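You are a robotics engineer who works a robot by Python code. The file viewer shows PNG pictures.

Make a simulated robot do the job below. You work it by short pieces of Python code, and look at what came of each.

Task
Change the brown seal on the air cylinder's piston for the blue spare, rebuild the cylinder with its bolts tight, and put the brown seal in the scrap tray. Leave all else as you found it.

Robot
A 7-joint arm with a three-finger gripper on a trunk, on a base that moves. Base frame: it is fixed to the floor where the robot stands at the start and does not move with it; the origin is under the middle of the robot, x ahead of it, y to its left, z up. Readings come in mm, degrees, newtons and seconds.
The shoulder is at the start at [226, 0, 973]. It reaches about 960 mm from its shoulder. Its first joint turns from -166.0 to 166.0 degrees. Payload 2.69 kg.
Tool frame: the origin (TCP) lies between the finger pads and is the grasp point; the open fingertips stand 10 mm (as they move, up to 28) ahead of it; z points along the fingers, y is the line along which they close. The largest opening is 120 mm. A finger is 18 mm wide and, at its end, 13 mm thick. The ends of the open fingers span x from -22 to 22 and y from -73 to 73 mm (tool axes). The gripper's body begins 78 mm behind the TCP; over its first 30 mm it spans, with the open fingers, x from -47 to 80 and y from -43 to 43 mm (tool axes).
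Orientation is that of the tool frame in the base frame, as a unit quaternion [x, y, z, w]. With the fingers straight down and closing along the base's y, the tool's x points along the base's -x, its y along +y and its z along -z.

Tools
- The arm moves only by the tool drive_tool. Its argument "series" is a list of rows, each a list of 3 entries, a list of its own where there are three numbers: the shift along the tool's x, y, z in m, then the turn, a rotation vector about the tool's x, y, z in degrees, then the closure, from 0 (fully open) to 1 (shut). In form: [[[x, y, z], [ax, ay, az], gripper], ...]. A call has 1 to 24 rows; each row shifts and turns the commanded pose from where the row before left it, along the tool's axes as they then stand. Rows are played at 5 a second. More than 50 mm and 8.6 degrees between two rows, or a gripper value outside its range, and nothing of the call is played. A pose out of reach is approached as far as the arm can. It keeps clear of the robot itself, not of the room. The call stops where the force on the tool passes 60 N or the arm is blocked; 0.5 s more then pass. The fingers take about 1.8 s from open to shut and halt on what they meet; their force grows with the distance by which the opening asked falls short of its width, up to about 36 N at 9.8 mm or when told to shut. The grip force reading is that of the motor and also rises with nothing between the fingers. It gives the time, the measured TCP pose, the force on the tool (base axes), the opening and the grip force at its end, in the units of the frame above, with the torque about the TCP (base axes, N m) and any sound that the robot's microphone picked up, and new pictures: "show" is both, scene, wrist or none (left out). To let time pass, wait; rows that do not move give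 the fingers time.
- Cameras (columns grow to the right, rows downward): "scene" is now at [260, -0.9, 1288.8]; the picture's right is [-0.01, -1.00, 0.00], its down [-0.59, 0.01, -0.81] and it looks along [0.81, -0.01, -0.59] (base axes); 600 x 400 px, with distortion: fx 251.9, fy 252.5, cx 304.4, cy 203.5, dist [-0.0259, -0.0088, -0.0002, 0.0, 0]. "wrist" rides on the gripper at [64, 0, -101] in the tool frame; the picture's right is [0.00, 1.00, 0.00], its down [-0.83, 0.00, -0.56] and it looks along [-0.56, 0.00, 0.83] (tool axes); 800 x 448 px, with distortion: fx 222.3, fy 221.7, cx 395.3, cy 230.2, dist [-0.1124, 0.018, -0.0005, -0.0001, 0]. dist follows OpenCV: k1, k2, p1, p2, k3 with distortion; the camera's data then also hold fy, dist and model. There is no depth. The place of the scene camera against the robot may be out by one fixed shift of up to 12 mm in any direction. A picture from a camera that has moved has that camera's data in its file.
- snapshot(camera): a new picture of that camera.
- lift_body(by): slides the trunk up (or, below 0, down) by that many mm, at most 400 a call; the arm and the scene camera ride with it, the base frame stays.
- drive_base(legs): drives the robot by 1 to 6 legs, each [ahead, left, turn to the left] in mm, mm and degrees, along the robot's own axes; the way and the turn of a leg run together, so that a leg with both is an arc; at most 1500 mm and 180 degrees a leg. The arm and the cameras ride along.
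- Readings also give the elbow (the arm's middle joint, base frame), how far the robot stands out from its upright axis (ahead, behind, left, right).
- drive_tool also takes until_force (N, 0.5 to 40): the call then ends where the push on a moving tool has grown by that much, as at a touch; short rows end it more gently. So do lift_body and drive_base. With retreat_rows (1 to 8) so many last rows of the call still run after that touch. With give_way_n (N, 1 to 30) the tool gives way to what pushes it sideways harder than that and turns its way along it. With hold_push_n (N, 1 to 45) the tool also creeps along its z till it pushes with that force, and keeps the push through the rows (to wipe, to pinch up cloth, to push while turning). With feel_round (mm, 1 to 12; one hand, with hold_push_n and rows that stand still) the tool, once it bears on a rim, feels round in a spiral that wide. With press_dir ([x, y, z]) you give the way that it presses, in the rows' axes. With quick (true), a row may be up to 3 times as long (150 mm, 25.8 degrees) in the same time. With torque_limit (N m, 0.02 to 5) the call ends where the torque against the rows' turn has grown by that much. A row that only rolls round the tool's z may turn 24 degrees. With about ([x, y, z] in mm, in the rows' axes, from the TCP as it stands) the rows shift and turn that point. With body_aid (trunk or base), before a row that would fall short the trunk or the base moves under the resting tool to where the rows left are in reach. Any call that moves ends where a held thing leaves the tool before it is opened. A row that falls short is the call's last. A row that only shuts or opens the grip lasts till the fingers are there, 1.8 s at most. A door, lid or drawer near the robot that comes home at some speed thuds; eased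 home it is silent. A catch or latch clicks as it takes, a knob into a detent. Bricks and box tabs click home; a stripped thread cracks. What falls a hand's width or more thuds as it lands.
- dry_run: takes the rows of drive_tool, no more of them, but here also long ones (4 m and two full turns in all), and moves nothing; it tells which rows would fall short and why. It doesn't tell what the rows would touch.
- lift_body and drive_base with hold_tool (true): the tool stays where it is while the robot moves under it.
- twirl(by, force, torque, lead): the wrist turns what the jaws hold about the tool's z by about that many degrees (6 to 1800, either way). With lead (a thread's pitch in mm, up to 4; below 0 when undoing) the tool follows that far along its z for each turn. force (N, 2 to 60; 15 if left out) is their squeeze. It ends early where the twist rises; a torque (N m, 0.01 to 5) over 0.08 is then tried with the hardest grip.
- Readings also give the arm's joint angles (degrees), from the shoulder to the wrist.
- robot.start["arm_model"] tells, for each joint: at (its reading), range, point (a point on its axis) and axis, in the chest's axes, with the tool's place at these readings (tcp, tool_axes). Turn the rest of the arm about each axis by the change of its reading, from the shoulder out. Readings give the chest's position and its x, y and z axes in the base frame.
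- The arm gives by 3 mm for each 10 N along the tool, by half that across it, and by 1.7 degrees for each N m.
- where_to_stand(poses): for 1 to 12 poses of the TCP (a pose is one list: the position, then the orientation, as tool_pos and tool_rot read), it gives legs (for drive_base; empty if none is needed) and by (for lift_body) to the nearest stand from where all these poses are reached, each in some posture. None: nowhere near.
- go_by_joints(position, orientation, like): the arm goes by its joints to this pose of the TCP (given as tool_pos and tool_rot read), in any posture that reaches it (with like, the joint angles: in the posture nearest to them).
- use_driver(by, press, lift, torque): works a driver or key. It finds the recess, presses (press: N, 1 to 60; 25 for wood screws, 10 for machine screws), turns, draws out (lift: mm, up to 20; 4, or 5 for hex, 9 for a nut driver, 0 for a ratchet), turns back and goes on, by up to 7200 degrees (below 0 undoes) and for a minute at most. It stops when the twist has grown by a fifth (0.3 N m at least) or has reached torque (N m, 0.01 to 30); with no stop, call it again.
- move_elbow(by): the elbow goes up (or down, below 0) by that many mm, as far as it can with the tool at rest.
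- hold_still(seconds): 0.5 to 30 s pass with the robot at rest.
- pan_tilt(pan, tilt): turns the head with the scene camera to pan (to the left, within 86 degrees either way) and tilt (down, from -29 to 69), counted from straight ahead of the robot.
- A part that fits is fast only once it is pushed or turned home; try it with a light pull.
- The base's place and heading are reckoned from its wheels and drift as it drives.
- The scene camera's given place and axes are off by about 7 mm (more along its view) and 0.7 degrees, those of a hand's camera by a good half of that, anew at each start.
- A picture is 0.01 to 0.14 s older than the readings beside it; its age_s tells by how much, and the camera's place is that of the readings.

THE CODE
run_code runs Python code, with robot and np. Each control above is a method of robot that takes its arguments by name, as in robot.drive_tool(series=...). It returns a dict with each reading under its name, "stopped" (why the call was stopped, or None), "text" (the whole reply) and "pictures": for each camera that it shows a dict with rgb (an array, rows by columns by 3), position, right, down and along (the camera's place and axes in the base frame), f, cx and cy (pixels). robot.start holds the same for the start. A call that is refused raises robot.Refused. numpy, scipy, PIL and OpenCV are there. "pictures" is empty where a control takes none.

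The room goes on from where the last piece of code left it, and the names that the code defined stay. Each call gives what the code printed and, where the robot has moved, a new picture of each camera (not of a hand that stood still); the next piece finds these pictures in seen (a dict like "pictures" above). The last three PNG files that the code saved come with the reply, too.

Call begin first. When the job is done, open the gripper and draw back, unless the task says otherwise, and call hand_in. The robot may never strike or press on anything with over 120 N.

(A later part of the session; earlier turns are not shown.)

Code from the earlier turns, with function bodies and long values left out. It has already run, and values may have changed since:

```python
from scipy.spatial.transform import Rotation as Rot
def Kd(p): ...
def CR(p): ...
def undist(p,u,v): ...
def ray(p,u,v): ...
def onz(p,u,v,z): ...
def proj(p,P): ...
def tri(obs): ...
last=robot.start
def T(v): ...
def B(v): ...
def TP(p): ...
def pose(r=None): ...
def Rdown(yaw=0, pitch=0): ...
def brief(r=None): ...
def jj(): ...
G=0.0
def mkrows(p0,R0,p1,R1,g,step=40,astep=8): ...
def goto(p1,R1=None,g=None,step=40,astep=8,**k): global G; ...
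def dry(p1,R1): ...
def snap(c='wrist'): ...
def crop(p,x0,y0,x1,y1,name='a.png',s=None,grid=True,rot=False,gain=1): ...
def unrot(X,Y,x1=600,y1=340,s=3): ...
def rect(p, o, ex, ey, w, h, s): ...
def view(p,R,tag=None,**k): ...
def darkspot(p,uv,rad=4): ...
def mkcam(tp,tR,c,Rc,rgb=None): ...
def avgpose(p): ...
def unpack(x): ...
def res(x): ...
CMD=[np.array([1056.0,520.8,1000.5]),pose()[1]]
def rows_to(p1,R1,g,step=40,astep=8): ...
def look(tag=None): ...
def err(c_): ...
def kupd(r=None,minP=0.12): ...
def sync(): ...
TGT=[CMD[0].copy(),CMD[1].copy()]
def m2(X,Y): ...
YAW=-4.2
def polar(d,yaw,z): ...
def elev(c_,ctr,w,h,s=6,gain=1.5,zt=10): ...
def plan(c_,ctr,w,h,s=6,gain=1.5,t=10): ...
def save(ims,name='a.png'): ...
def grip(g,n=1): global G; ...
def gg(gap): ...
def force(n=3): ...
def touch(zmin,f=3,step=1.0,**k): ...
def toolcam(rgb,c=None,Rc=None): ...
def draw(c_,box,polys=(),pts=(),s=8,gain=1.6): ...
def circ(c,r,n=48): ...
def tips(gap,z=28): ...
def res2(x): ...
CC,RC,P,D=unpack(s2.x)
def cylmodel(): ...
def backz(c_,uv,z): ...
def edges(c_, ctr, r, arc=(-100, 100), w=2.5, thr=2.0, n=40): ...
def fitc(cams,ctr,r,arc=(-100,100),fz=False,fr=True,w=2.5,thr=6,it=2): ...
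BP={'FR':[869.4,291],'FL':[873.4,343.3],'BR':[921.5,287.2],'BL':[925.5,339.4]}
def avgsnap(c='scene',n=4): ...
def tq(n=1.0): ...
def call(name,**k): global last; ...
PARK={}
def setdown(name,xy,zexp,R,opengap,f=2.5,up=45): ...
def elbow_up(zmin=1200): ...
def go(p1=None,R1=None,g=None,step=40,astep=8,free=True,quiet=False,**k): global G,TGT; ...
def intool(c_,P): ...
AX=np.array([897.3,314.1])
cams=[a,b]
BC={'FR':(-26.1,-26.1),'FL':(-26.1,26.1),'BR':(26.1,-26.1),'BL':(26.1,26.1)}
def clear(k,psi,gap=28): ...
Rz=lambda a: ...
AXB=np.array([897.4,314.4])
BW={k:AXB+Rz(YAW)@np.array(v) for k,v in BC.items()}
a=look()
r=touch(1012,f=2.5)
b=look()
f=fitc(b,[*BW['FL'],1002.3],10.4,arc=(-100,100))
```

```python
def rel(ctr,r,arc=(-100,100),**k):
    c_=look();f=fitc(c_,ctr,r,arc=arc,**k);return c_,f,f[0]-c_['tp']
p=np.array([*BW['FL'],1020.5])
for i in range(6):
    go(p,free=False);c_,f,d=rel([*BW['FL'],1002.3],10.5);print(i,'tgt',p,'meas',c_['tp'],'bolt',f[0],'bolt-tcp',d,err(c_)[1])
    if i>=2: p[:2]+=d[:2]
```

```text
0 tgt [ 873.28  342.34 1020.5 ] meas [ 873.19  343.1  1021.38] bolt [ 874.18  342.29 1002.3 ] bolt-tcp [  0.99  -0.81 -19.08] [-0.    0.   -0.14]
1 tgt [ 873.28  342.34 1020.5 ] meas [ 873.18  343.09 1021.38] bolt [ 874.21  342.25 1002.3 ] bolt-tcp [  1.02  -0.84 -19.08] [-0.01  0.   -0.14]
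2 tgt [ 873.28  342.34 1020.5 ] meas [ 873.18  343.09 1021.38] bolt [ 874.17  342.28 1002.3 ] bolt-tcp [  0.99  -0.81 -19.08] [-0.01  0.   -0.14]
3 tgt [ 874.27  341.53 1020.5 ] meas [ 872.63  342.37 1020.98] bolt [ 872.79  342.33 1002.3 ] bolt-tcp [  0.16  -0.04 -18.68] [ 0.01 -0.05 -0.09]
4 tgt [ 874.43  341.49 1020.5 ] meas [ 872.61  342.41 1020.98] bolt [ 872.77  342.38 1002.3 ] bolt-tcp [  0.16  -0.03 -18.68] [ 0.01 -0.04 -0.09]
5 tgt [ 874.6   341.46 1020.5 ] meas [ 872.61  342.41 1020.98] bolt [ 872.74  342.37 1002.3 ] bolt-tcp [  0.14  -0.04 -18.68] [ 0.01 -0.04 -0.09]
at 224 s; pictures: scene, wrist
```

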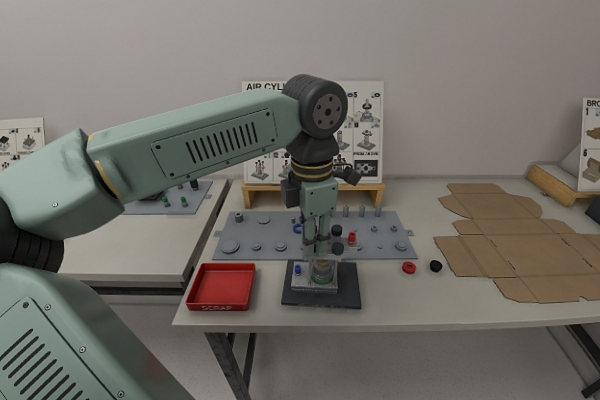

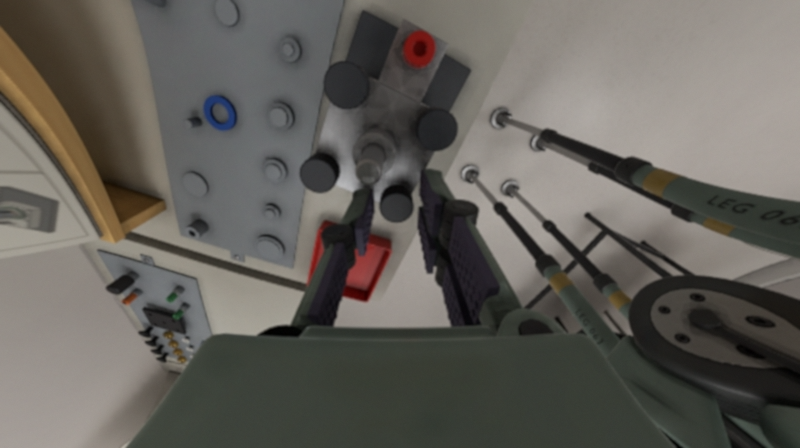

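```python
def nudge(d,**k):
    d=np.array(list(d)+[0]*(3-len(d)),float)
    CMD[0]=CMD[0];return go(CMD[0]+d,CMD[1],free=False,**k)
def roll(a,step=20,**k):
    # a>0: counter-clockwise seen from above
    n=int(np.ceil(abs(a)/step));R0=CMD[1]
    r=call('drive_tool',series=[[[0,0,0],[0,0,-a/n],G]]*n,**k)
    if r['stopped']:
        a=-np.degrees(Rot.from_matrix(R0.T@pose()[1]).as_rotvec()[2])
    CMD[1]=R0@Rot.from_euler('z',-a,degrees=True).as_matrix();TGT[0]=CMD[0].copy();TGT[1]=CMD[1]
    return r
def psi(R=None):
    R=CMD[1] if R is None else R
    return (np.degrees(np.arctan2(-R[0,1],R[1,1]))-YAW+70)%360-70
grip(gg(24));roll(-25);c_,f,d=rel([*BW['FL'],1002.3],10.5);print(d,psi())
grip(1.0);brief();print(tq())
for i in range(14):
    r=roll(1.0 if i<8 else 3);print('%.1f %.1f'%(psi(),psi(pose()[1])),T(r['ft_torque'])[2],tq(0.5),r['finger_gap'])
```

```text
[ -0.89   0.13 -19.15] 90.0
t 226.4 pos [ 873.59  340.97 1021.4 ] z [-0.001, -0.002, -1.0] yaw 86.1 F [-2.21 -0.04  0.2 ] T [-0.    0.04  0.04] gap 21.1 gf 32.8 stop None
([-3.16, -0.37, 0.4], [-0.052, 0.088, 0.01])
91.0 90.7 -0.09 ([-3.43, 0.7, 0.3], [-0.013, 0.006, -0.03]) 21.1
92.0 91.4 -0.11 ([-3.13, -0.15, 0.1], [-0.022, -0.029, -0.04]) 21.1
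93.0 92.9 -0.12 ([-3.37, 1.14, 0.6], [-0.009, -0.035, -0.08]) 21.1
94.0 93.7 -0.13 ([0.75, 0.27, 0.4], [0.054, -0.002, 0.0]) 21.1
95.0 94.9 -0.12 ([-2.95, 0.23, -0.2], [-0.036, 0.04, -0.01]) 21.1
96.0 95.6 -0.09 ([-0.22, -0.29, -0.2], [0.023, -0.034, -0.03]) 21.1
97.0 96.7 -0.07 ([0.25, 0.19, -0.3], [-0.032, 0.031, -0.06]) 21.1
98.0 97.6 -0.11 ([-3.67, 0.18, -0.2], [-0.025, -0.019, 0.0]) 21.1
101.0 100.8 -0.12 ([-0.19, -0.07, 0.5], [-0.054, 0.002, -0.02]) 21.1
104.0 103.7 -0.11 ([-1.02, 0.17, 0.9], [-0.022, 0.003, -0.07]) 21.1
107.0 106.8 -0.05 ([0.17, 1.33, 0.6], [0.003, 0.022, -0.04]) 21.1
110.0 109.6 -0.1 ([1.13, 0.4, 0.0], [-0.034, -0.023, -0.03]) 21.1
113.0 112.6 -0.11 ([0.13, -0.06, -0.2], [-0.013, 0.006, -0.06]) 21.1
116.0 116.0 -0.1 ([-0.46, 1.0, 0.5], [-0.034, -0.054, -0.05]) 21.1
at 241 s; pictures: scene, wrist
```

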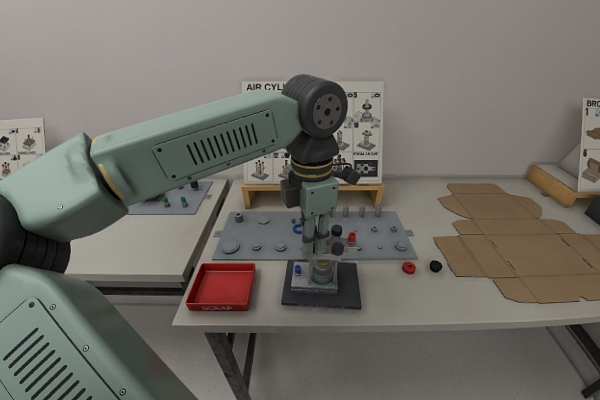

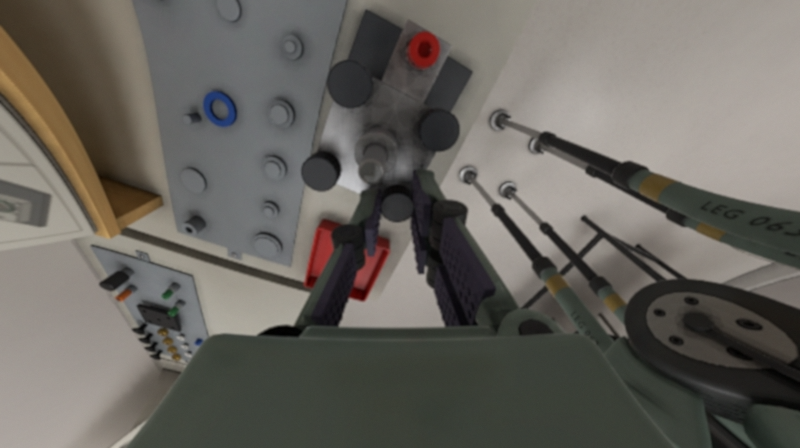

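```python
def pulltest(h=2.0):
    f0=T(last['ft_force'])[2]
    r=call('drive_tool',series=[[[0,0,-h/1000],[0,0,0],G]]+[[[0,0,0],[0,0,0],G]]*3)
    f=T(r['ft_force'])[2]
    call('drive_tool',series=[[[0,0,h/1000],[0,0,0],G]])
    return f
def stroke(a0,a1,gap=26,n=1,step=10,**k):
    grip(gg(gap));roll(a0-psi());grip(1.0)
    ts=[]
    for i in range(n):
        r=roll((a1-psi())/(n-i),step=step,**k);ts.append(float(T(r['ft_torque'])[2]))
        if r['stopped']:break
    return r,ts
TURN={k:0 for k in BC}
r=roll(148-psi(),step=10);TURN['FL']=58;print(T(r['ft_torque']),T(r['ft_force']),pulltest())
for i in range(6):
    r,ts=stroke(88,148,n=3);TURN['FL']+=60
    F=T(r['ft_force']);f=pulltest()
    c_=look();ff=fitc(c_,[*BW['FL'],1002.3],10.5,arc=(-50,50),fr=False)
    print(TURN['FL'],ts,F,'pull',f,'fit',intool(c_,ff[0]))
    if f>-1.5:break
```

```text
[ 0.09 -0.03 -0.07] [1.27 1.51 0.4 ] -6.0
118 [-0.01, -0.02, -0.01] [-0.02  2.75  0.8 ] pull -5.0 fit [-0.05  0.3  18.78]
178 [-0.03, -0.02, -0.03] [-0.51  3.53  1.5 ] pull -3.9 fit [-0.3   0.29 19.27]
238 [0.01, -0.01, -0.03] [-0.14  4.3   1.2 ] pull -4.6 fit [-0.33  0.16 19.  ]
298 [0.0, -0.02, -0.03] [0.64 1.18 1.1 ] pull -5.8 fit [-0.44  0.25 18.97]
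358 [-0.02, 0.02, -0.01] [-1.46  1.71  0.5 ] pull -4.9 fit [-1.46  0.23 20.04]
418 [-0.02, -0.04, 0.0] [-0.73  0.27  1.2 ] pull -5.8 fit [-0.92  0.17 19.29]
at 282 s; pictures: scene, wrist
```

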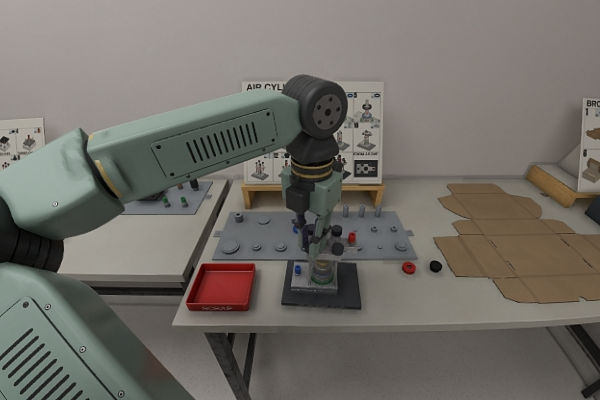

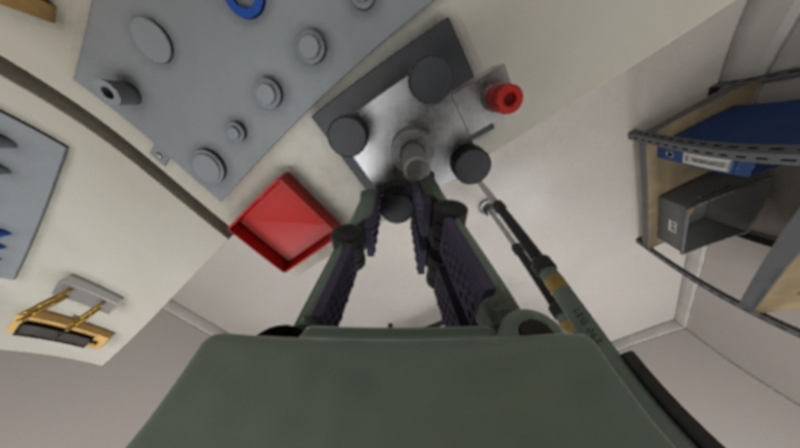

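```python
for i in range(18):
    r,ts=stroke(88,148,n=1);TURN['FL']+=60
    F=T(r['ft_force']);f=pulltest()
    print(TURN['FL'],ts,F,'pull',f,'z',pose()[0][2])
    if f>-2:break
c_=look();ff=fitc(c_,[*BW['FL'],1003.3],10.5,arc=(-50,50),fr=False);print(intool(c_,ff[0]))
save([draw(c_,(320,110,470,260),s=5.5,gain=1.7),draw(avgsnap(),(285,200,355,300),s=8,gain=1.7)])
```

```text
478 [-0.02] [-4.51  2.86  0.9 ] pull -4.6 z 1022.0
538 [-0.05] [0.26 3.17 0.4 ] pull -4.6 z 1020.6
598 [-0.05] [ 0.57 -0.12  0.  ] pull -6.2 z 1022.2
658 [-0.01] [-2.34  3.63  0.1 ] pull -5.7 z 1021.1
718 [-0.03] [0.47 0.17 0.4 ] pull -4.7 z 1022.5
778 [-0.03] [-3.32  1.58  0.3 ] pull -4.0 z 1020.9
838 [-0.01] [0.02 2.34 0.6 ] pull -4.7 z 1022.1
898 [-0.03] [0.71 0.68 0.5 ] pull -5.1 z 1021.7
958 [-0.06] [ 1.43  4.64 -0.5 ] pull -4.7 z 1021.4
1018 [-0.03] [0.94 3.94 0.  ] pull -5.2 z 1021.0
1078 [-0.01] [1.09 1.13 0.4 ] pull -5.6 z 1020.5
1138 [-0.05] [ 0.74  0.9  -0.6 ] pull -6.0 z 1021.2
1198 [-0.05] [ 1.57  0.66 -0.6 ] pull -5.9 z 1020.8
1258 [-0.05] [ 0.16 -0.16 -0.3 ] pull -6.4 z 1021.4
1318 [0.01] [-0.48  3.44  0.3 ] pull -2.7 z 1021.1
1378 [-0.03] [0.65 2.35 0.7 ] pull -5.9 z 1022.0
1438 [-0.01] [-1.12  0.45  0.3 ] pull -5.8 z 1021.1
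1498 [0.02] [-0.81  1.09 -0.7 ] pull -0.2 z 1021.8
[-1.71  0.25 18.45]
at 380 s; pictures: scene, wrist, a.png
```

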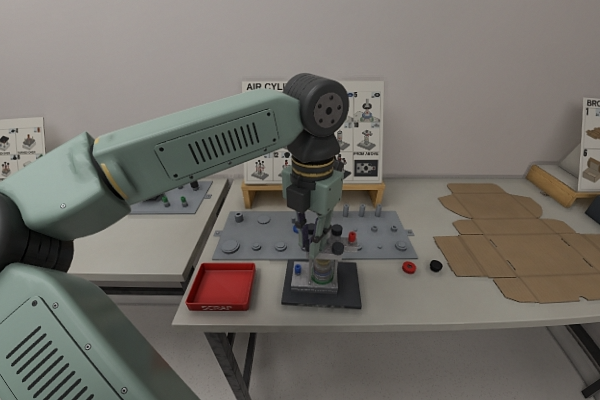

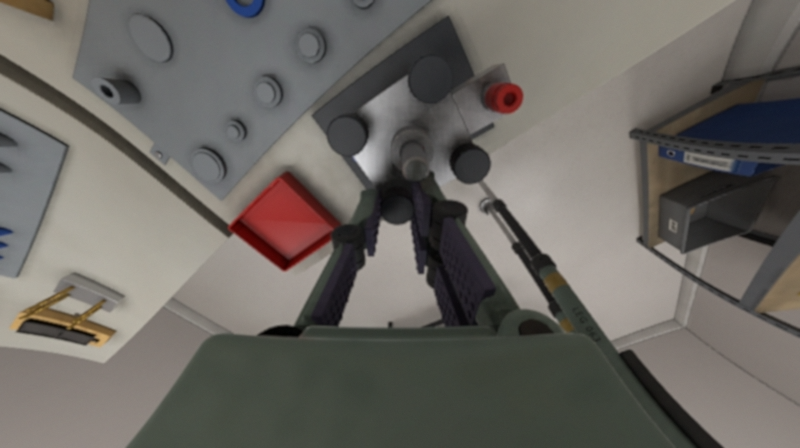

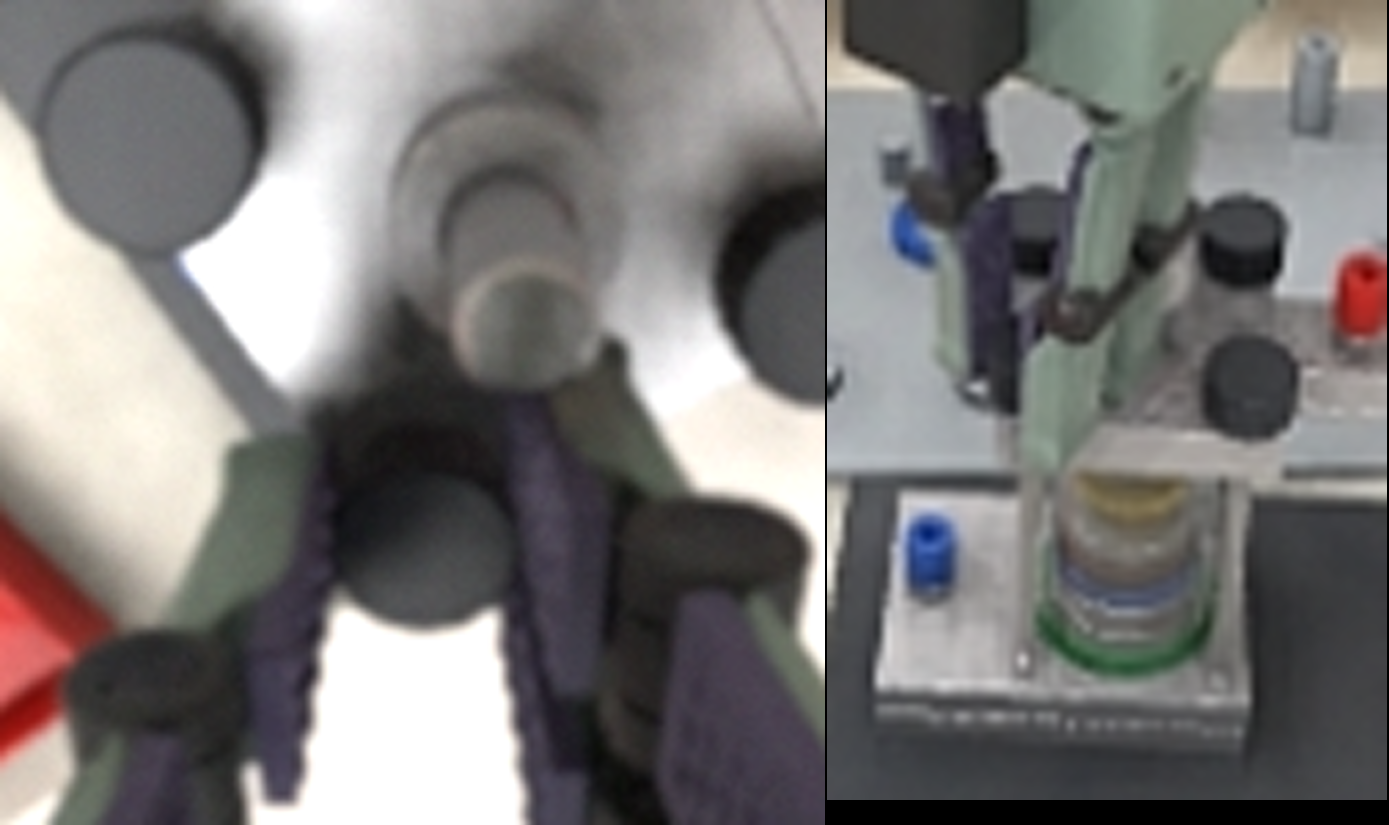

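```python
nudge([0,0,7],step=2,until_force=4);brief()
roll(110-psi())
p0=CMD[0].copy();print(p0)
dry([*BW['FL'],1150],Rdown(YAW+110))
r=go([*BW['FL'],1145],Rdown(YAW+110),step=5,until_force=5,free=False);brief();jj();print(tq())
c_=look();save([draw(c_,(320,90,470,260),s=5.5,gain=1.7),draw(avgsnap(),(275,150,355,300),s=6,gain=1.7)])
```

```text
t 381.6 pos [ 874.32  340.7  1027.9 ] z [-0.003, 0.005, -1.0] yaw 144.0 F [ 0.32 -0.31 -1.4 ] T [-0.02 -0.03  0.03] gap 21.1 gf 36.0 stop None
[ 874.6   341.46 1027.5 ]
every row is in reach
t 387.6 pos [ 873.88  344.36 1144.3 ] z [0.0, 0.004, -1.0] yaw 105.9 F [-0.32 -0.01  0.1 ] T [-0.03 -0.02  0.  ] gap 21.1 gf 36.3 stop None
   j [-59.0, 117.8, 54.4, 102.3, 51.9, 114.0, 13.4] elbow [ 693.79  607.54 1216.5 ] trunk [-608.0, 6.0]
([0.1, -0.28, -0.6], [-0.022, 0.003, -0.01])
at 389 s; pictures: scene, wrist, a.png
```

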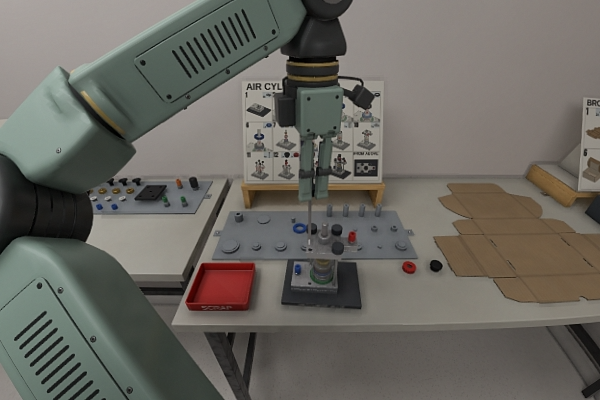

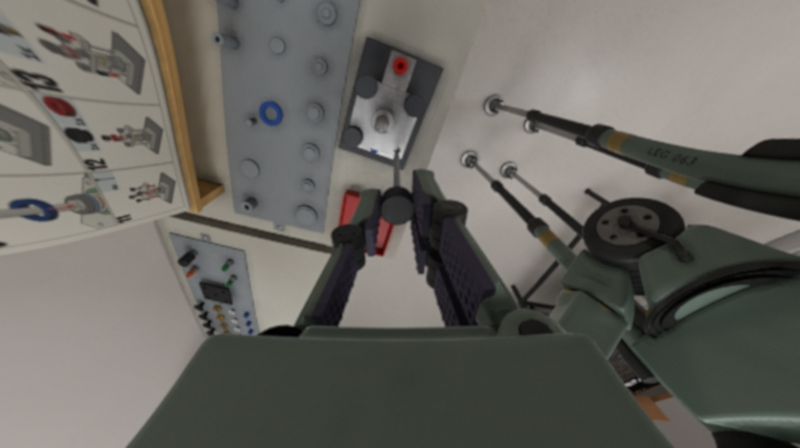

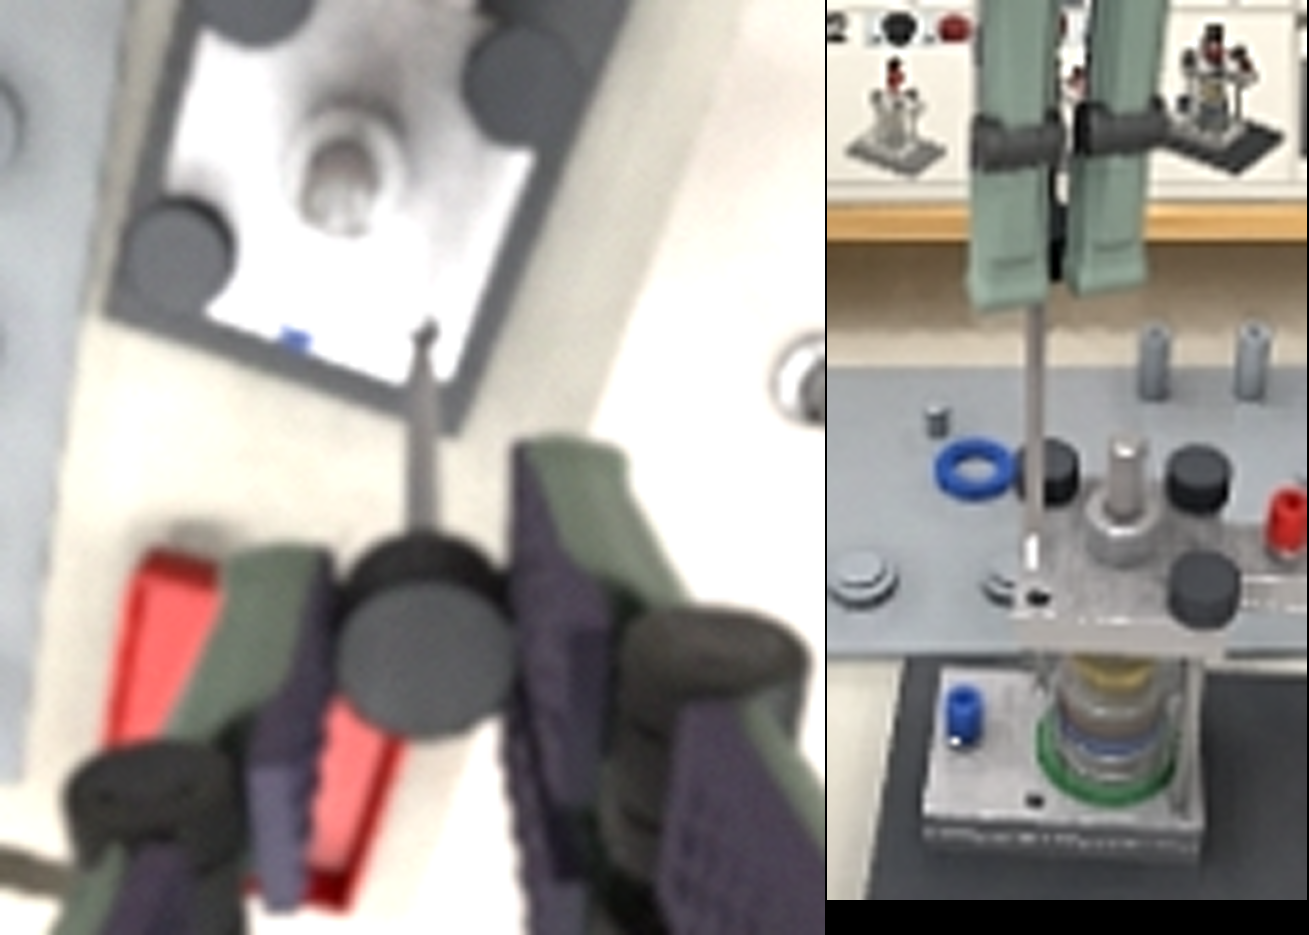

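```python
go([865,400,1140]);go([885,500,1100],Rdown(0));t1=look()
go([1000,440,1100]);go([1080,275.8,1070]);jj()
SOCK={k:P[k].copy() for k in ['b1','b2','b3','b4']}
go([1145.7,275.8,1058]);jj();t2=look()
save([draw(t1,(370,130,425,200),s=12,gain=1.5),draw(t2,(370,130,425,200),[circ(SOCK['b4'],3.5),circ(SOCK['b4'],8)],s=12,gain=1.7)])
```

```text
j [-29.0, 115.3, 81.4, 67.4, 69.2, 106.9, 136.4] elbow [ 809.07  485.42 1189.8 ] trunk [-608.0, 6.0]
   j [-16.5, 113.0, 87.3, 44.4, 75.4, 108.1, 149.2] elbow [ 836.12  416.81 1170.9 ] trunk [-608.0, 6.0]
at 398 s; pictures: scene, wrist, a.png
```

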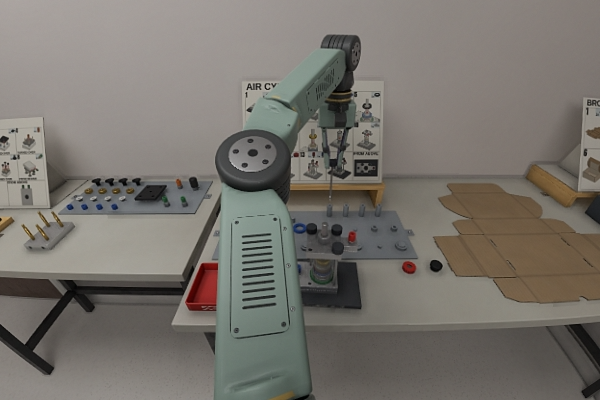

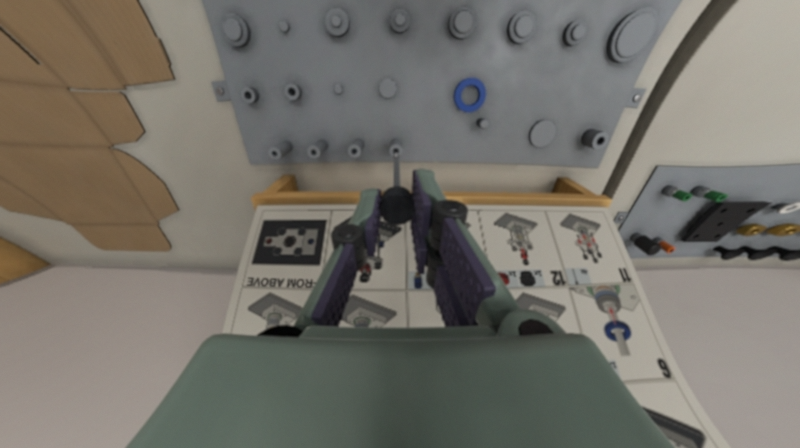

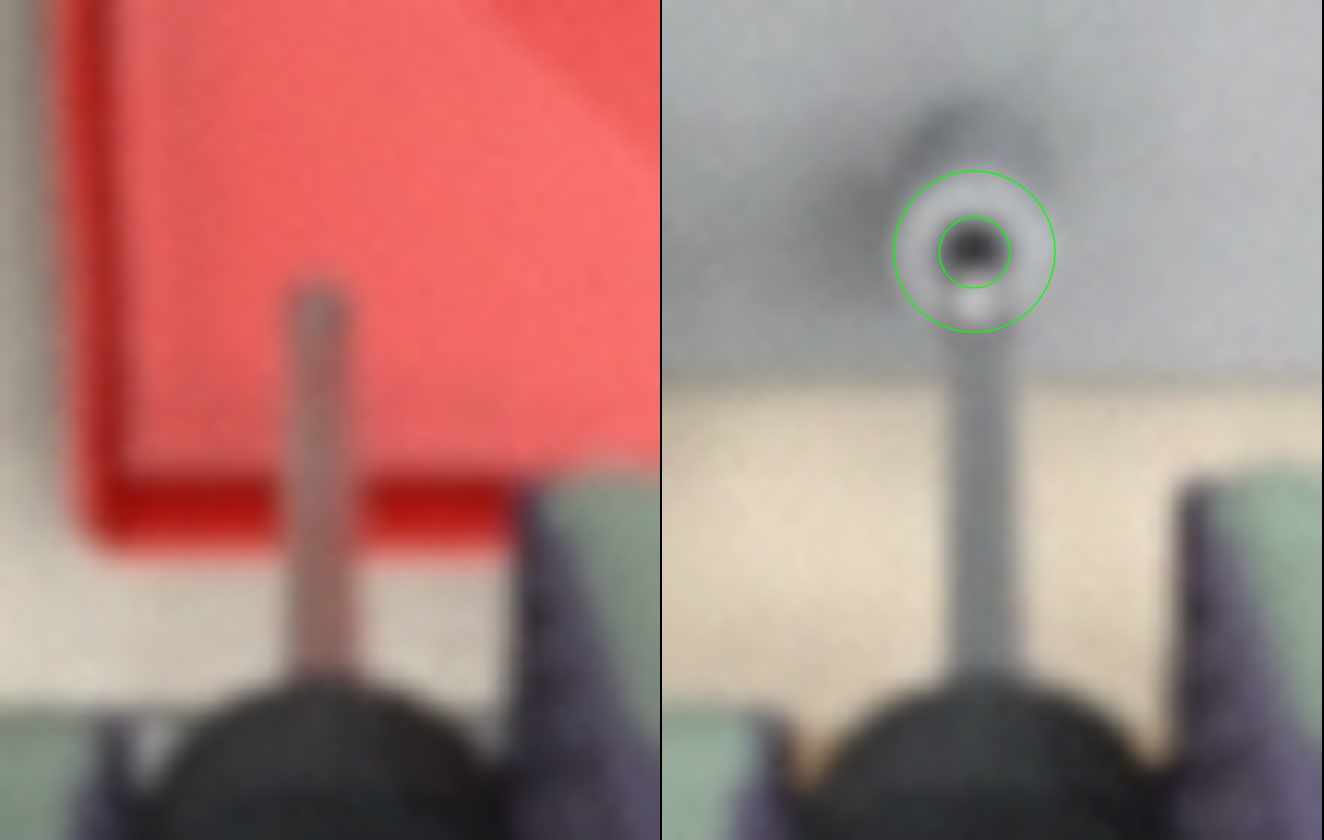

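```python
tc=toolcam(None)
for z in [135,140,145]: print(z,onz(tc,396.1,155.3,z))
print('hole in tool',intool(t2,onz(t2,370+(974-662)/12-.5,130+250/12-.5,893)))
tip=onz(tc,396.1,155.3,140);hole=intool(t2,onz(t2,370+(974-662)/12-.5,130+250/12-.5,893))
d=CMD[1]@np.r_[(hole-tip)[:2],0];print(d)
nudge(d[:2]);nudge([0,0,-14],step=3,until_force=2);t3=look();brief()
save([draw(t3,(370,130,425,200),s=12,gain=1.7)])
```

```text
135 [  2.1    0.03 135.  ]
140 [  0.77   0.04 140.  ]
145 [ -0.56   0.04 145.  ]
hole in tool [  0.2   -0.66 164.6 ]
[ 0.57 -0.7   0.  ]
t 399.9 pos [1144.85  275.35 1043.4 ] z [0.0, 0.0, -1.0] yaw 0.3 F [ 0.24  0.51 -1.2 ] T [-0.01 -0.04  0.01] gap 21.1 gf 35.7 stop None
at 400 s; pictures: scene, wrist, a.png
```

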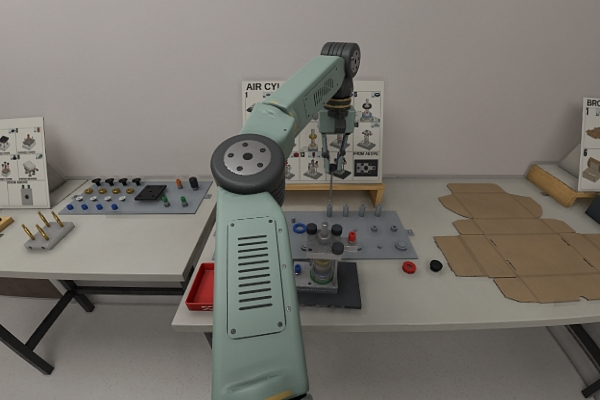

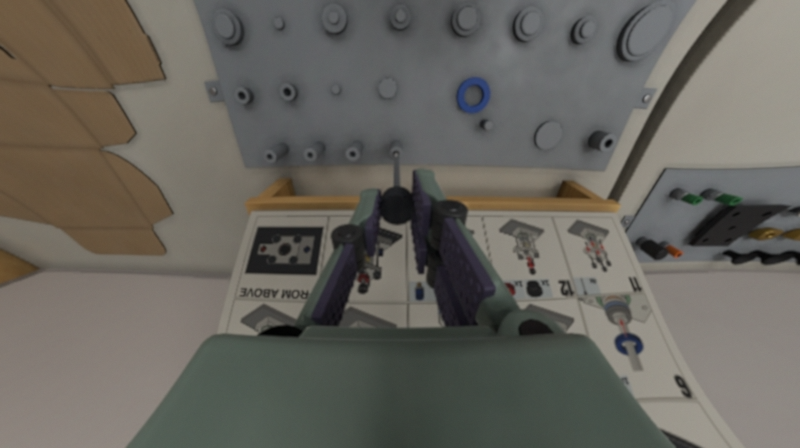

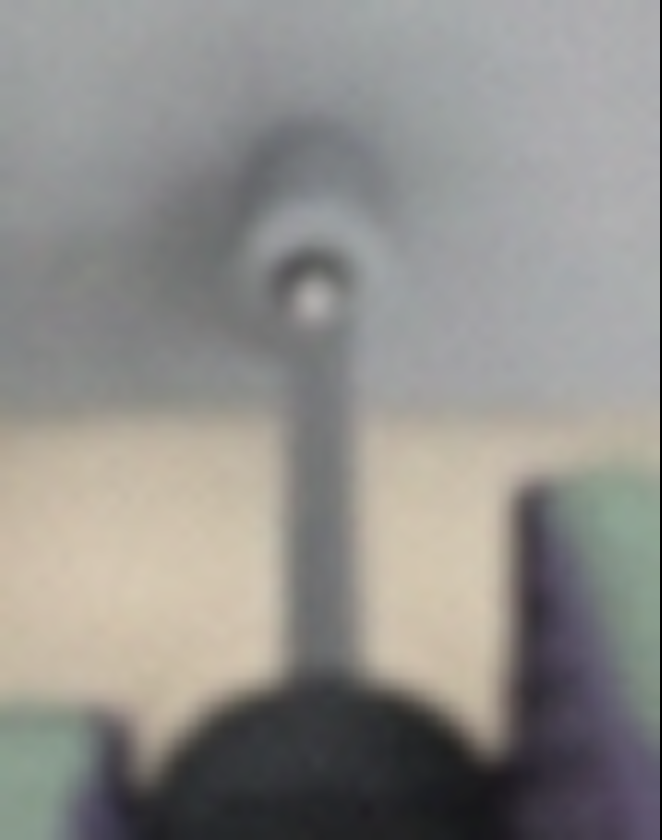

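```python
nudge([0,-0.7]);r=nudge([0,0,-20],step=1.5,until_force=2.5);brief();print(tq());t3=look()
save([draw(t3,(370,130,425,200),s=12,gain=1.7)])
```

```text
t 403.3 pos [1146.88  275.33 1024.5 ] z [0.0, 0.0, -1.0] yaw 0.2 F [ 0.8  -1.95 -0.9 ] T [ 0.02  0.01 -0.01] gap 21.1 gf 35.5 stop None
([0.19, -0.25, -0.4], [-0.019, 0.025, 0.0])
at 405 s; pictures: scene, wrist, a.png
```

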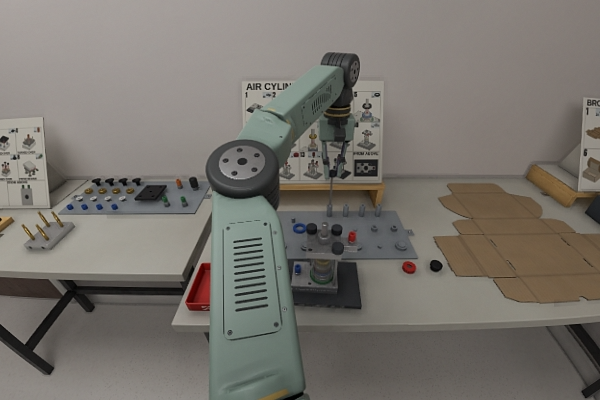

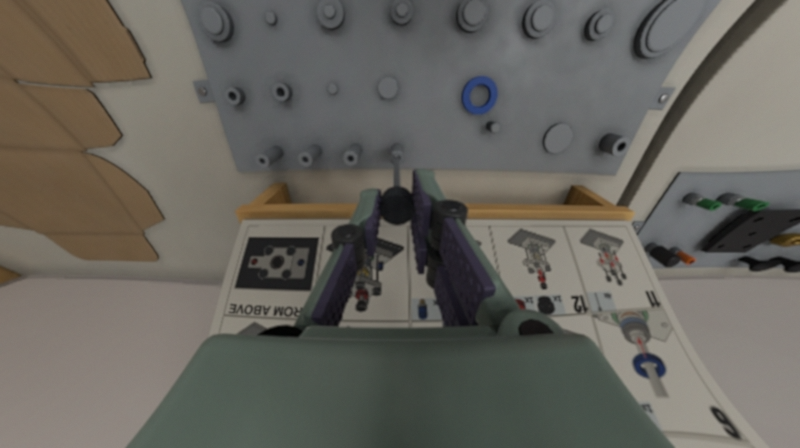

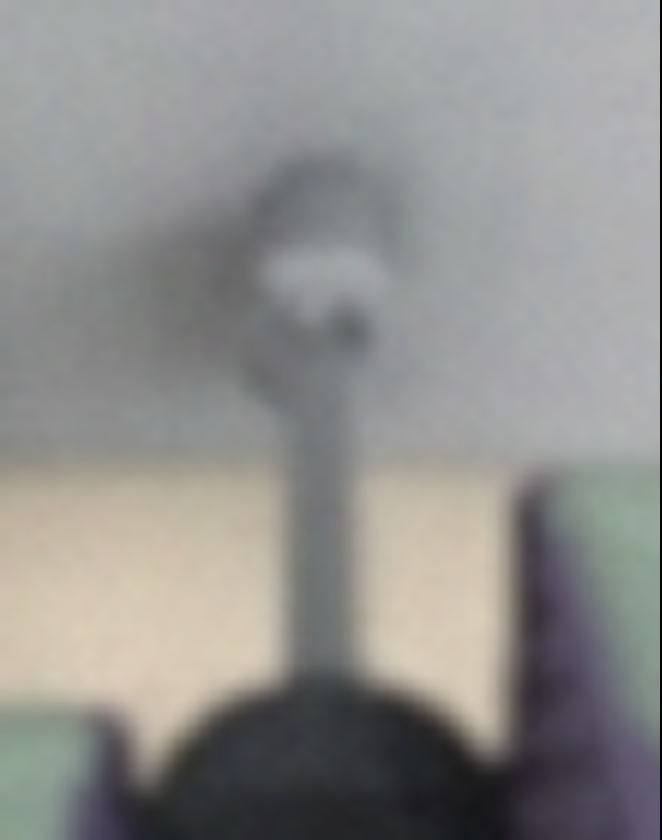

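```python
nudge([0,0.3]);r=nudge([0,0,-42],step=2,until_force=3.5);brief();print(tq());jj()
```

```text
STOP stopped in row 17: the force on the tool changed by as much as was asked; the commanded pose now lies on the r
t 409.0 pos [1146.97  275.68  996.3 ] z [0.002, 0.002, -1.0] yaw 0.3 F [0.74 1.22 0.3 ] T [ 0.01 -0.02  0.02] gap 21.1 gf 35.8 stop stopped in row 17: the force on the tool changed by as much as was asked; the commanded pose now lies on the row's line, as far along as the tool got
([0.95, 0.02, -0.8], [0.016, -0.016, 0.02])
   j [-20.9, 108.5, 87.8, 54.2, 76.2, 102.5, 144.8] elbow [ 841.28  448.98 1145.9 ] trunk [-607.0, 6.0]
at 410 s; pictures: scene, wrist
```

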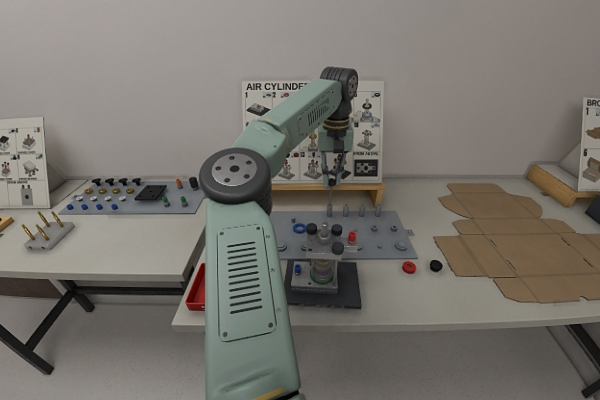

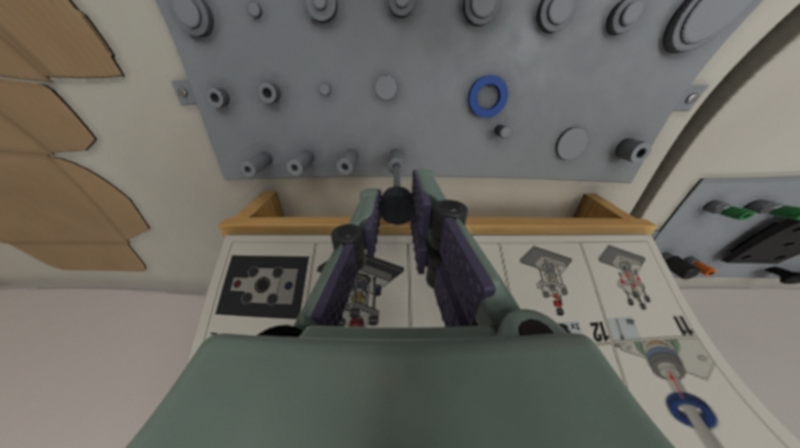

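```python
BOLT={}
def release_bolt(name,sock):
    h=look();z=pose()[0][2];p=CMD[0].copy()
    grip(gg(25));grip(gg(32),2);o=look()
    nudge([0,0,32],step=10);u=look()
    BOLT[name]=dict(sock=sock,p=p,z=z,held=h,open=o,above=u)
    return [draw(q,(360,140,435,240),s=6,gain=1.7) for q in [h,o,u]]
ims=release_bolt('FL','b4')
go([1080,275,1080]);go([*BW['BL'],1085],Rdown(YAW+25),g=gg(28));go([*BW['BL'],1045]);jj()
c_,f,d=rel([*BW['BL'],1002.3],10.5);print(f,d)
save(ims)
```

```text
j [-58.5, 115.4, 69.0, 107.0, 59.1, 100.7, 103.1] elbow [ 705.22  613.92 1197.  ] trunk [-607.0, 6.0]
(array([ 924.77,  339.1 , 1002.3 ]), 10.71, 0.06, 40) [  0.1   -1.5  -42.39]
at 418 s; pictures: scene, wrist, a.png
```

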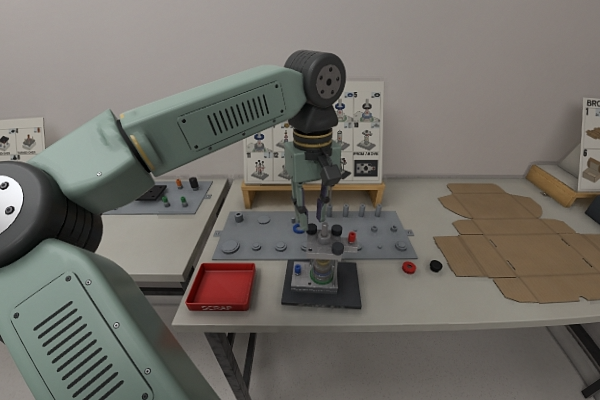

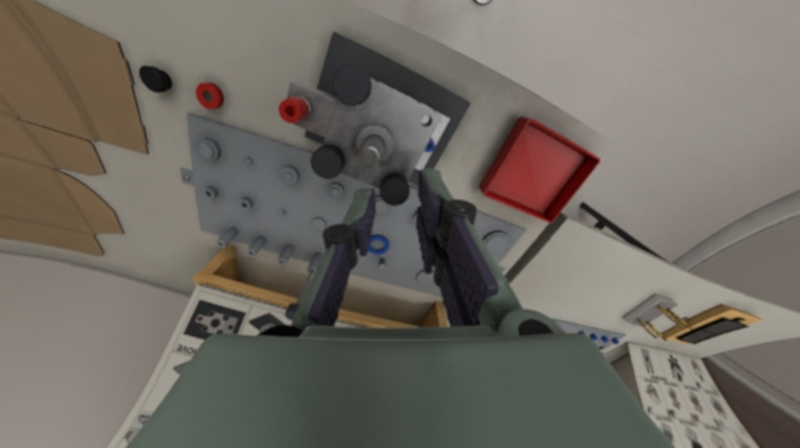

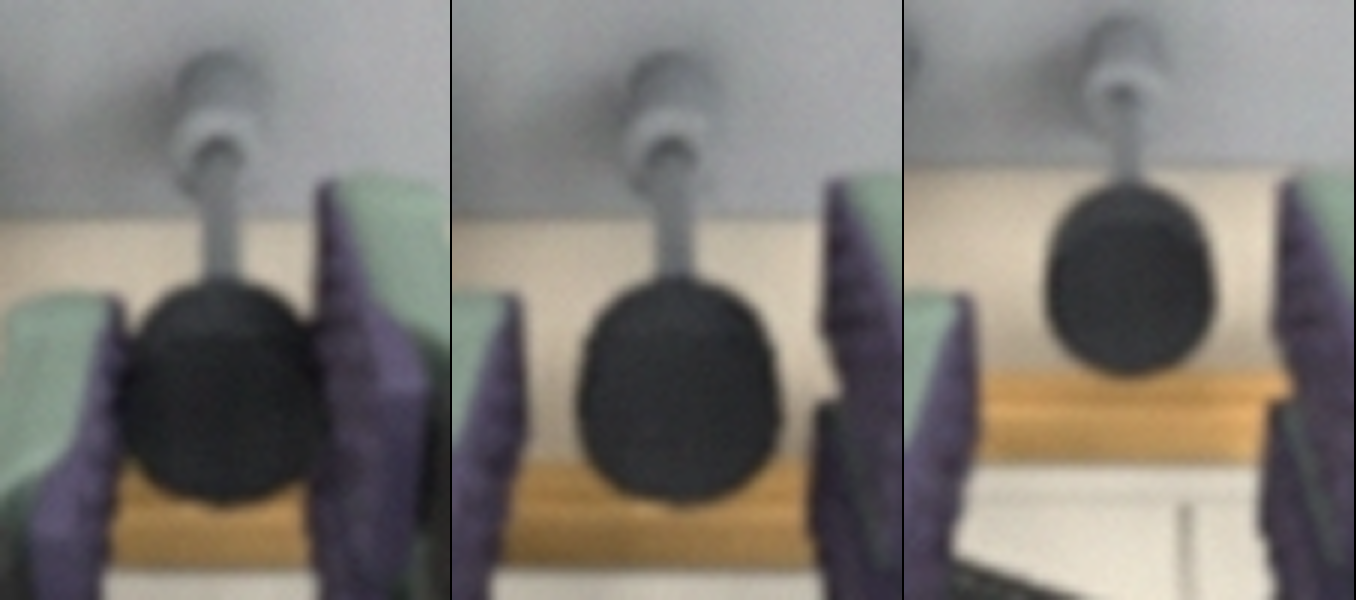

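```python
def centre(ctr,r,off=(0,0),arc=(-100,100),tol=0.35,n=3,**k):
    for i in range(n):
        c_,f,d=rel(ctr,r,arc=arc,**k)
        t=intool(c_,f[0]);e=t[:2]-np.array(off)
        print('  centre',f,'tool',t)
        if np.linalg.norm(e)<tol or np.linalg.norm(e)>4.5: break
        nudge((CMD[1]@np.r_[e,0])[:2])
    return c_,f,t
def undo(k,a0,a1,gap=26,first=1330):
    tot=0;log=[]
    while tot<2200:
        r,ts=stroke(a0,a1,gap=gap,n=3 if tot==0 else 1);tot+=a1-a0
        F=T(r['ft_force']);log.append((round(tot),ts[-1] if tot>a1-a0 else ts,round(float(np.linalg.norm(F[:2])),1)))
        if r['stopped'] or np.linalg.norm(F)>15 or abs(r['finger_gap']-21.1)>0.8: print('odd',r['text']);print(log);return False
        if tot>first:
            f=pulltest();log.append(('pull',float(f)))
            if f>-1.8: break
    print(log);TURN[k]=tot;return tot<2200
nudge(d[:2]);r=nudge([0,0,1021-CMD[0][2]],step=4,until_force=3)
c_,f,t=centre([*BW['BL'],1002.3],10.6,off=(0,0.3))
ok=undo('BL',-7,57,gap=25.5);brief()
```

```text
centre (array([ 925.19,  337.68, 1002.3 ]), 10.57, 0.07, 40) tool [ 0.06  0.53 18.67]
odd time_s: 496.9
tool_pos: [984.5, 10.7, 1021.6]
tool_rot: [-0.282, 0.959, -0.001, 0.001]
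ft_force: [-0.5, -0.4, 0.1]
ft_torque: [0.0, -0.04, -0.02]
finger_gap: 20.3
grip_force: 35.8
joint angles: [-58.6, 114.1, 70.9, 109.4, 60.7, 98.3, 70.7]
elbow: [871.5, 343.6, 1186.9]
joints allow a turn about the tool's z of: [110.0, -240.0]
trunk travel left (down, up): [-607.0, 6.0]
robot x, y, heading: [388.5, 246.7, -19.6]
stands out: [692.0, 306.0, 331.0, 306.0]
chest position: [506.1, 200.8, 1029.5]
chest axes: [[0.9427, -0.3336, -0.0002], [0.3336, 0.9427, -0.0002], [0.0003, 0.0001, 1.0]]
head pan, tilt: [-0.5, 35.8]
[(64, [-0.13, -0.09, -0.08], 0.7), (128, -0.02, 0.5), (192, -0.01, 3.1), (256, -0.02, 1.0), (320, -0.01, 2.9), (384, -0.05, 0.6), (448, -0.01, 3.0), (512, -0.03, 0.2), (576, -0.02, 0.2), (640, -0.05, 0.6), (704, 0.01, 0.1), (768, -0.01, 2.1), (832, -0.02, 0.9), (896, -0.03, 3.5), (960, -0.01, 0.7), (1024, 0.0, 2.6), (1088, -0.02, 0.6)]
t 496.9 pos [ 924.46  338.72 1021.6 ] z [0.003, -0.0, -1.0] yaw 52.3 F [-0.34 -0.54  0.1 ] T [ 0.01 -0.04 -0.02] gap 20.3 gf 35.8 stop None
at 497 s; pictures: scene, wrist
```

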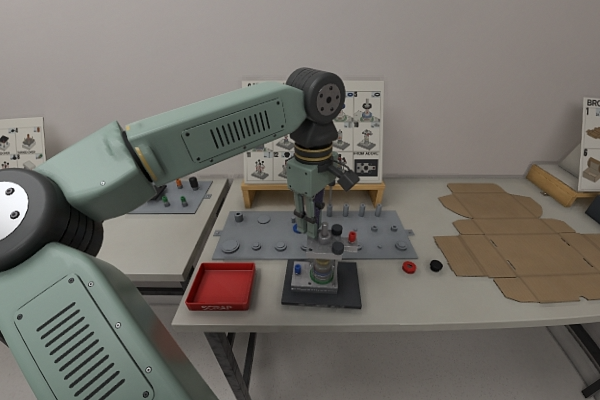

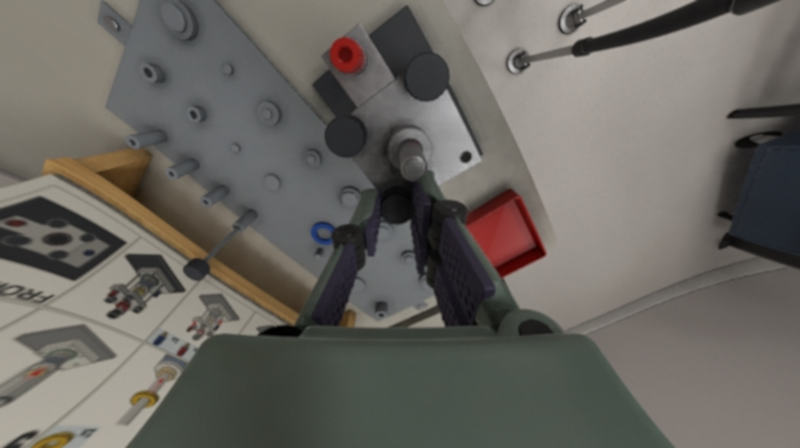

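```python
def undo(k,a0,a1,gap=26,first=1330,tot=0):
    log=[]
    while tot<2200:
        n=3 if tot==0 else 1
        r,ts=stroke(a0,a1,gap=gap,n=n);tot+=a1-a0
        F=T(r['ft_force']);log.append((round(tot),ts if n>1 else ts[-1],round(float(np.linalg.norm(F[:2])),1),r['finger_gap']))
        if r['stopped'] or np.linalg.norm(F)>15 or abs(r['finger_gap']-20.8)>1.5: print('odd',r['text']);print(log);TURN[k]=tot;return False
        if tot>first:
            f=pulltest();log.append(('pull',float(f)))
            if f>-1.8: break
    print(log);TURN[k]=tot;return tot<2200
ok=undo('BL',-7,57,gap=25.5,tot=1088);brief()
if ok:
    r=nudge([0,0,7],step=2,until_force=4)
    if not r['stopped']:
        roll(20-psi());r=nudge([0,0,116],step=5,until_force=5);brief();jj();print(tq())
```

```text
[(1152, -0.04, 0.6, 20.8), (1216, -0.03, 0.9, 21.0), (1280, -0.05, 2.6, 21.3), (1344, -0.03, 2.6, 21.2), ('pull', -1.3)]
t 515.7 pos [ 926.56  337.87 1021.2 ] z [-0.001, 0.002, -1.0] yaw 52.5 F [0.49 2.82 0.8 ] T [ 0.01 -0.01  0.  ] gap 21.2 gf 36.2 stop None
STOP stopped in row 3: the force on the tool changed by as much as was asked; the commanded pose now lies on the ro
at 517 s; pictures: scene, wrist
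```

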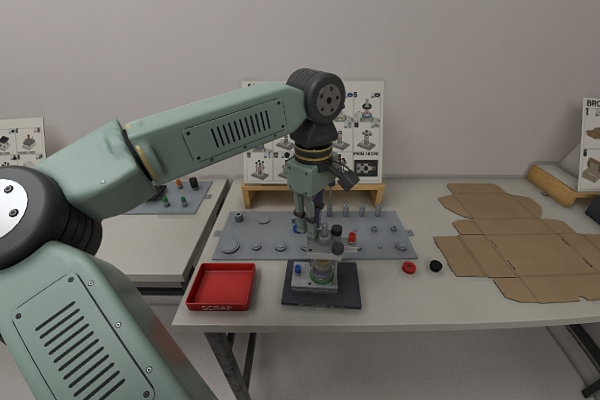

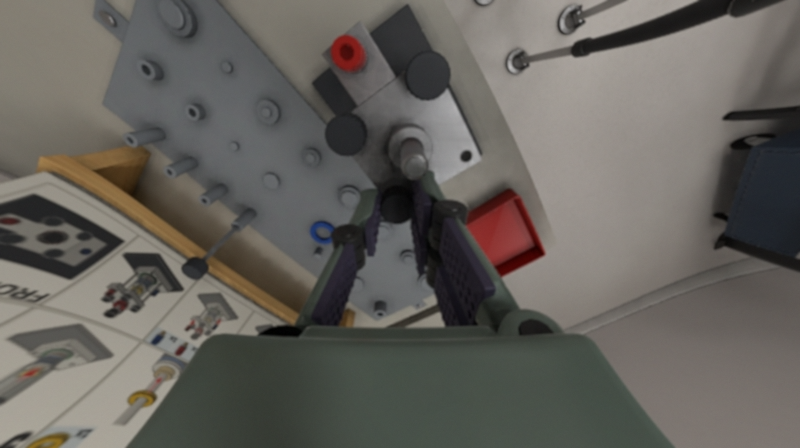

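```python
brief();grip(gg(25.5));nudge([0,0,1021.5-CMD[0][2]])
def pulltest(h=3.0):
    r=call('drive_tool',series=[[[0,0,-h/1000],[0,0,0],G]]+[[[0,0,0],[0,0,0],G]]*3)
    f=T(r['ft_force'])[2]
    call('drive_tool',series=[[[0,0,h/1000],[0,0,0],G]])
    return f
ok=undo('BL',-7,57,gap=25.5,tot=1344,first=1420);brief()
if ok:
    r=nudge([0,0,7],step=2,until_force=4)
    if not r['stopped']:
        roll(20-psi());r=nudge([0,0,116],step=5,until_force=5);brief();jj();print(tq())
```

```text
t 516.8 pos [ 926.56  337.87 1021.2 ] z [-0.001, 0.002, -1.0] yaw 52.5 F [-0.43  1.23 -0.2 ] T [ 0.03 -0.03 -0.02] gap 21.2 gf 35.6 stop stopped in row 3: the force on the tool changed by as much as was asked; the commanded pose now lies on the row's line, as far along as the tool got
[(1408, -0.02, 0.2, 21.0), (1472, 0.02, 0.5, 21.0), ('pull', -0.6)]
t 527.3 pos [ 926.86  338.83 1022.6 ] z [0.0, 0.0, -1.0] yaw 52.4 F [-0.49  1.1  -0.8 ] T [-0.01  0.01  0.03] gap 21.0 gf 36.1 stop None
t 534.6 pos [ 925.55  337.73 1144.4 ] z [0.001, -0.004, -1.0] yaw 15.4 F [-0.04 -1.08 -0.8 ] T [ 0.01 -0.01  0.  ] gap 21.0 gf 35.7 stop None
   j [-52.8, 118.1, 60.1, 93.7, 56.8, 113.9, 108.9] elbow [ 720.65  587.13 1216.4 ] trunk [-607.0, 6.0]
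([-0.64, 0.3, -0.3], [0.028, 0.01, 0.01])
at 536 s; pictures: scene, wrist
```

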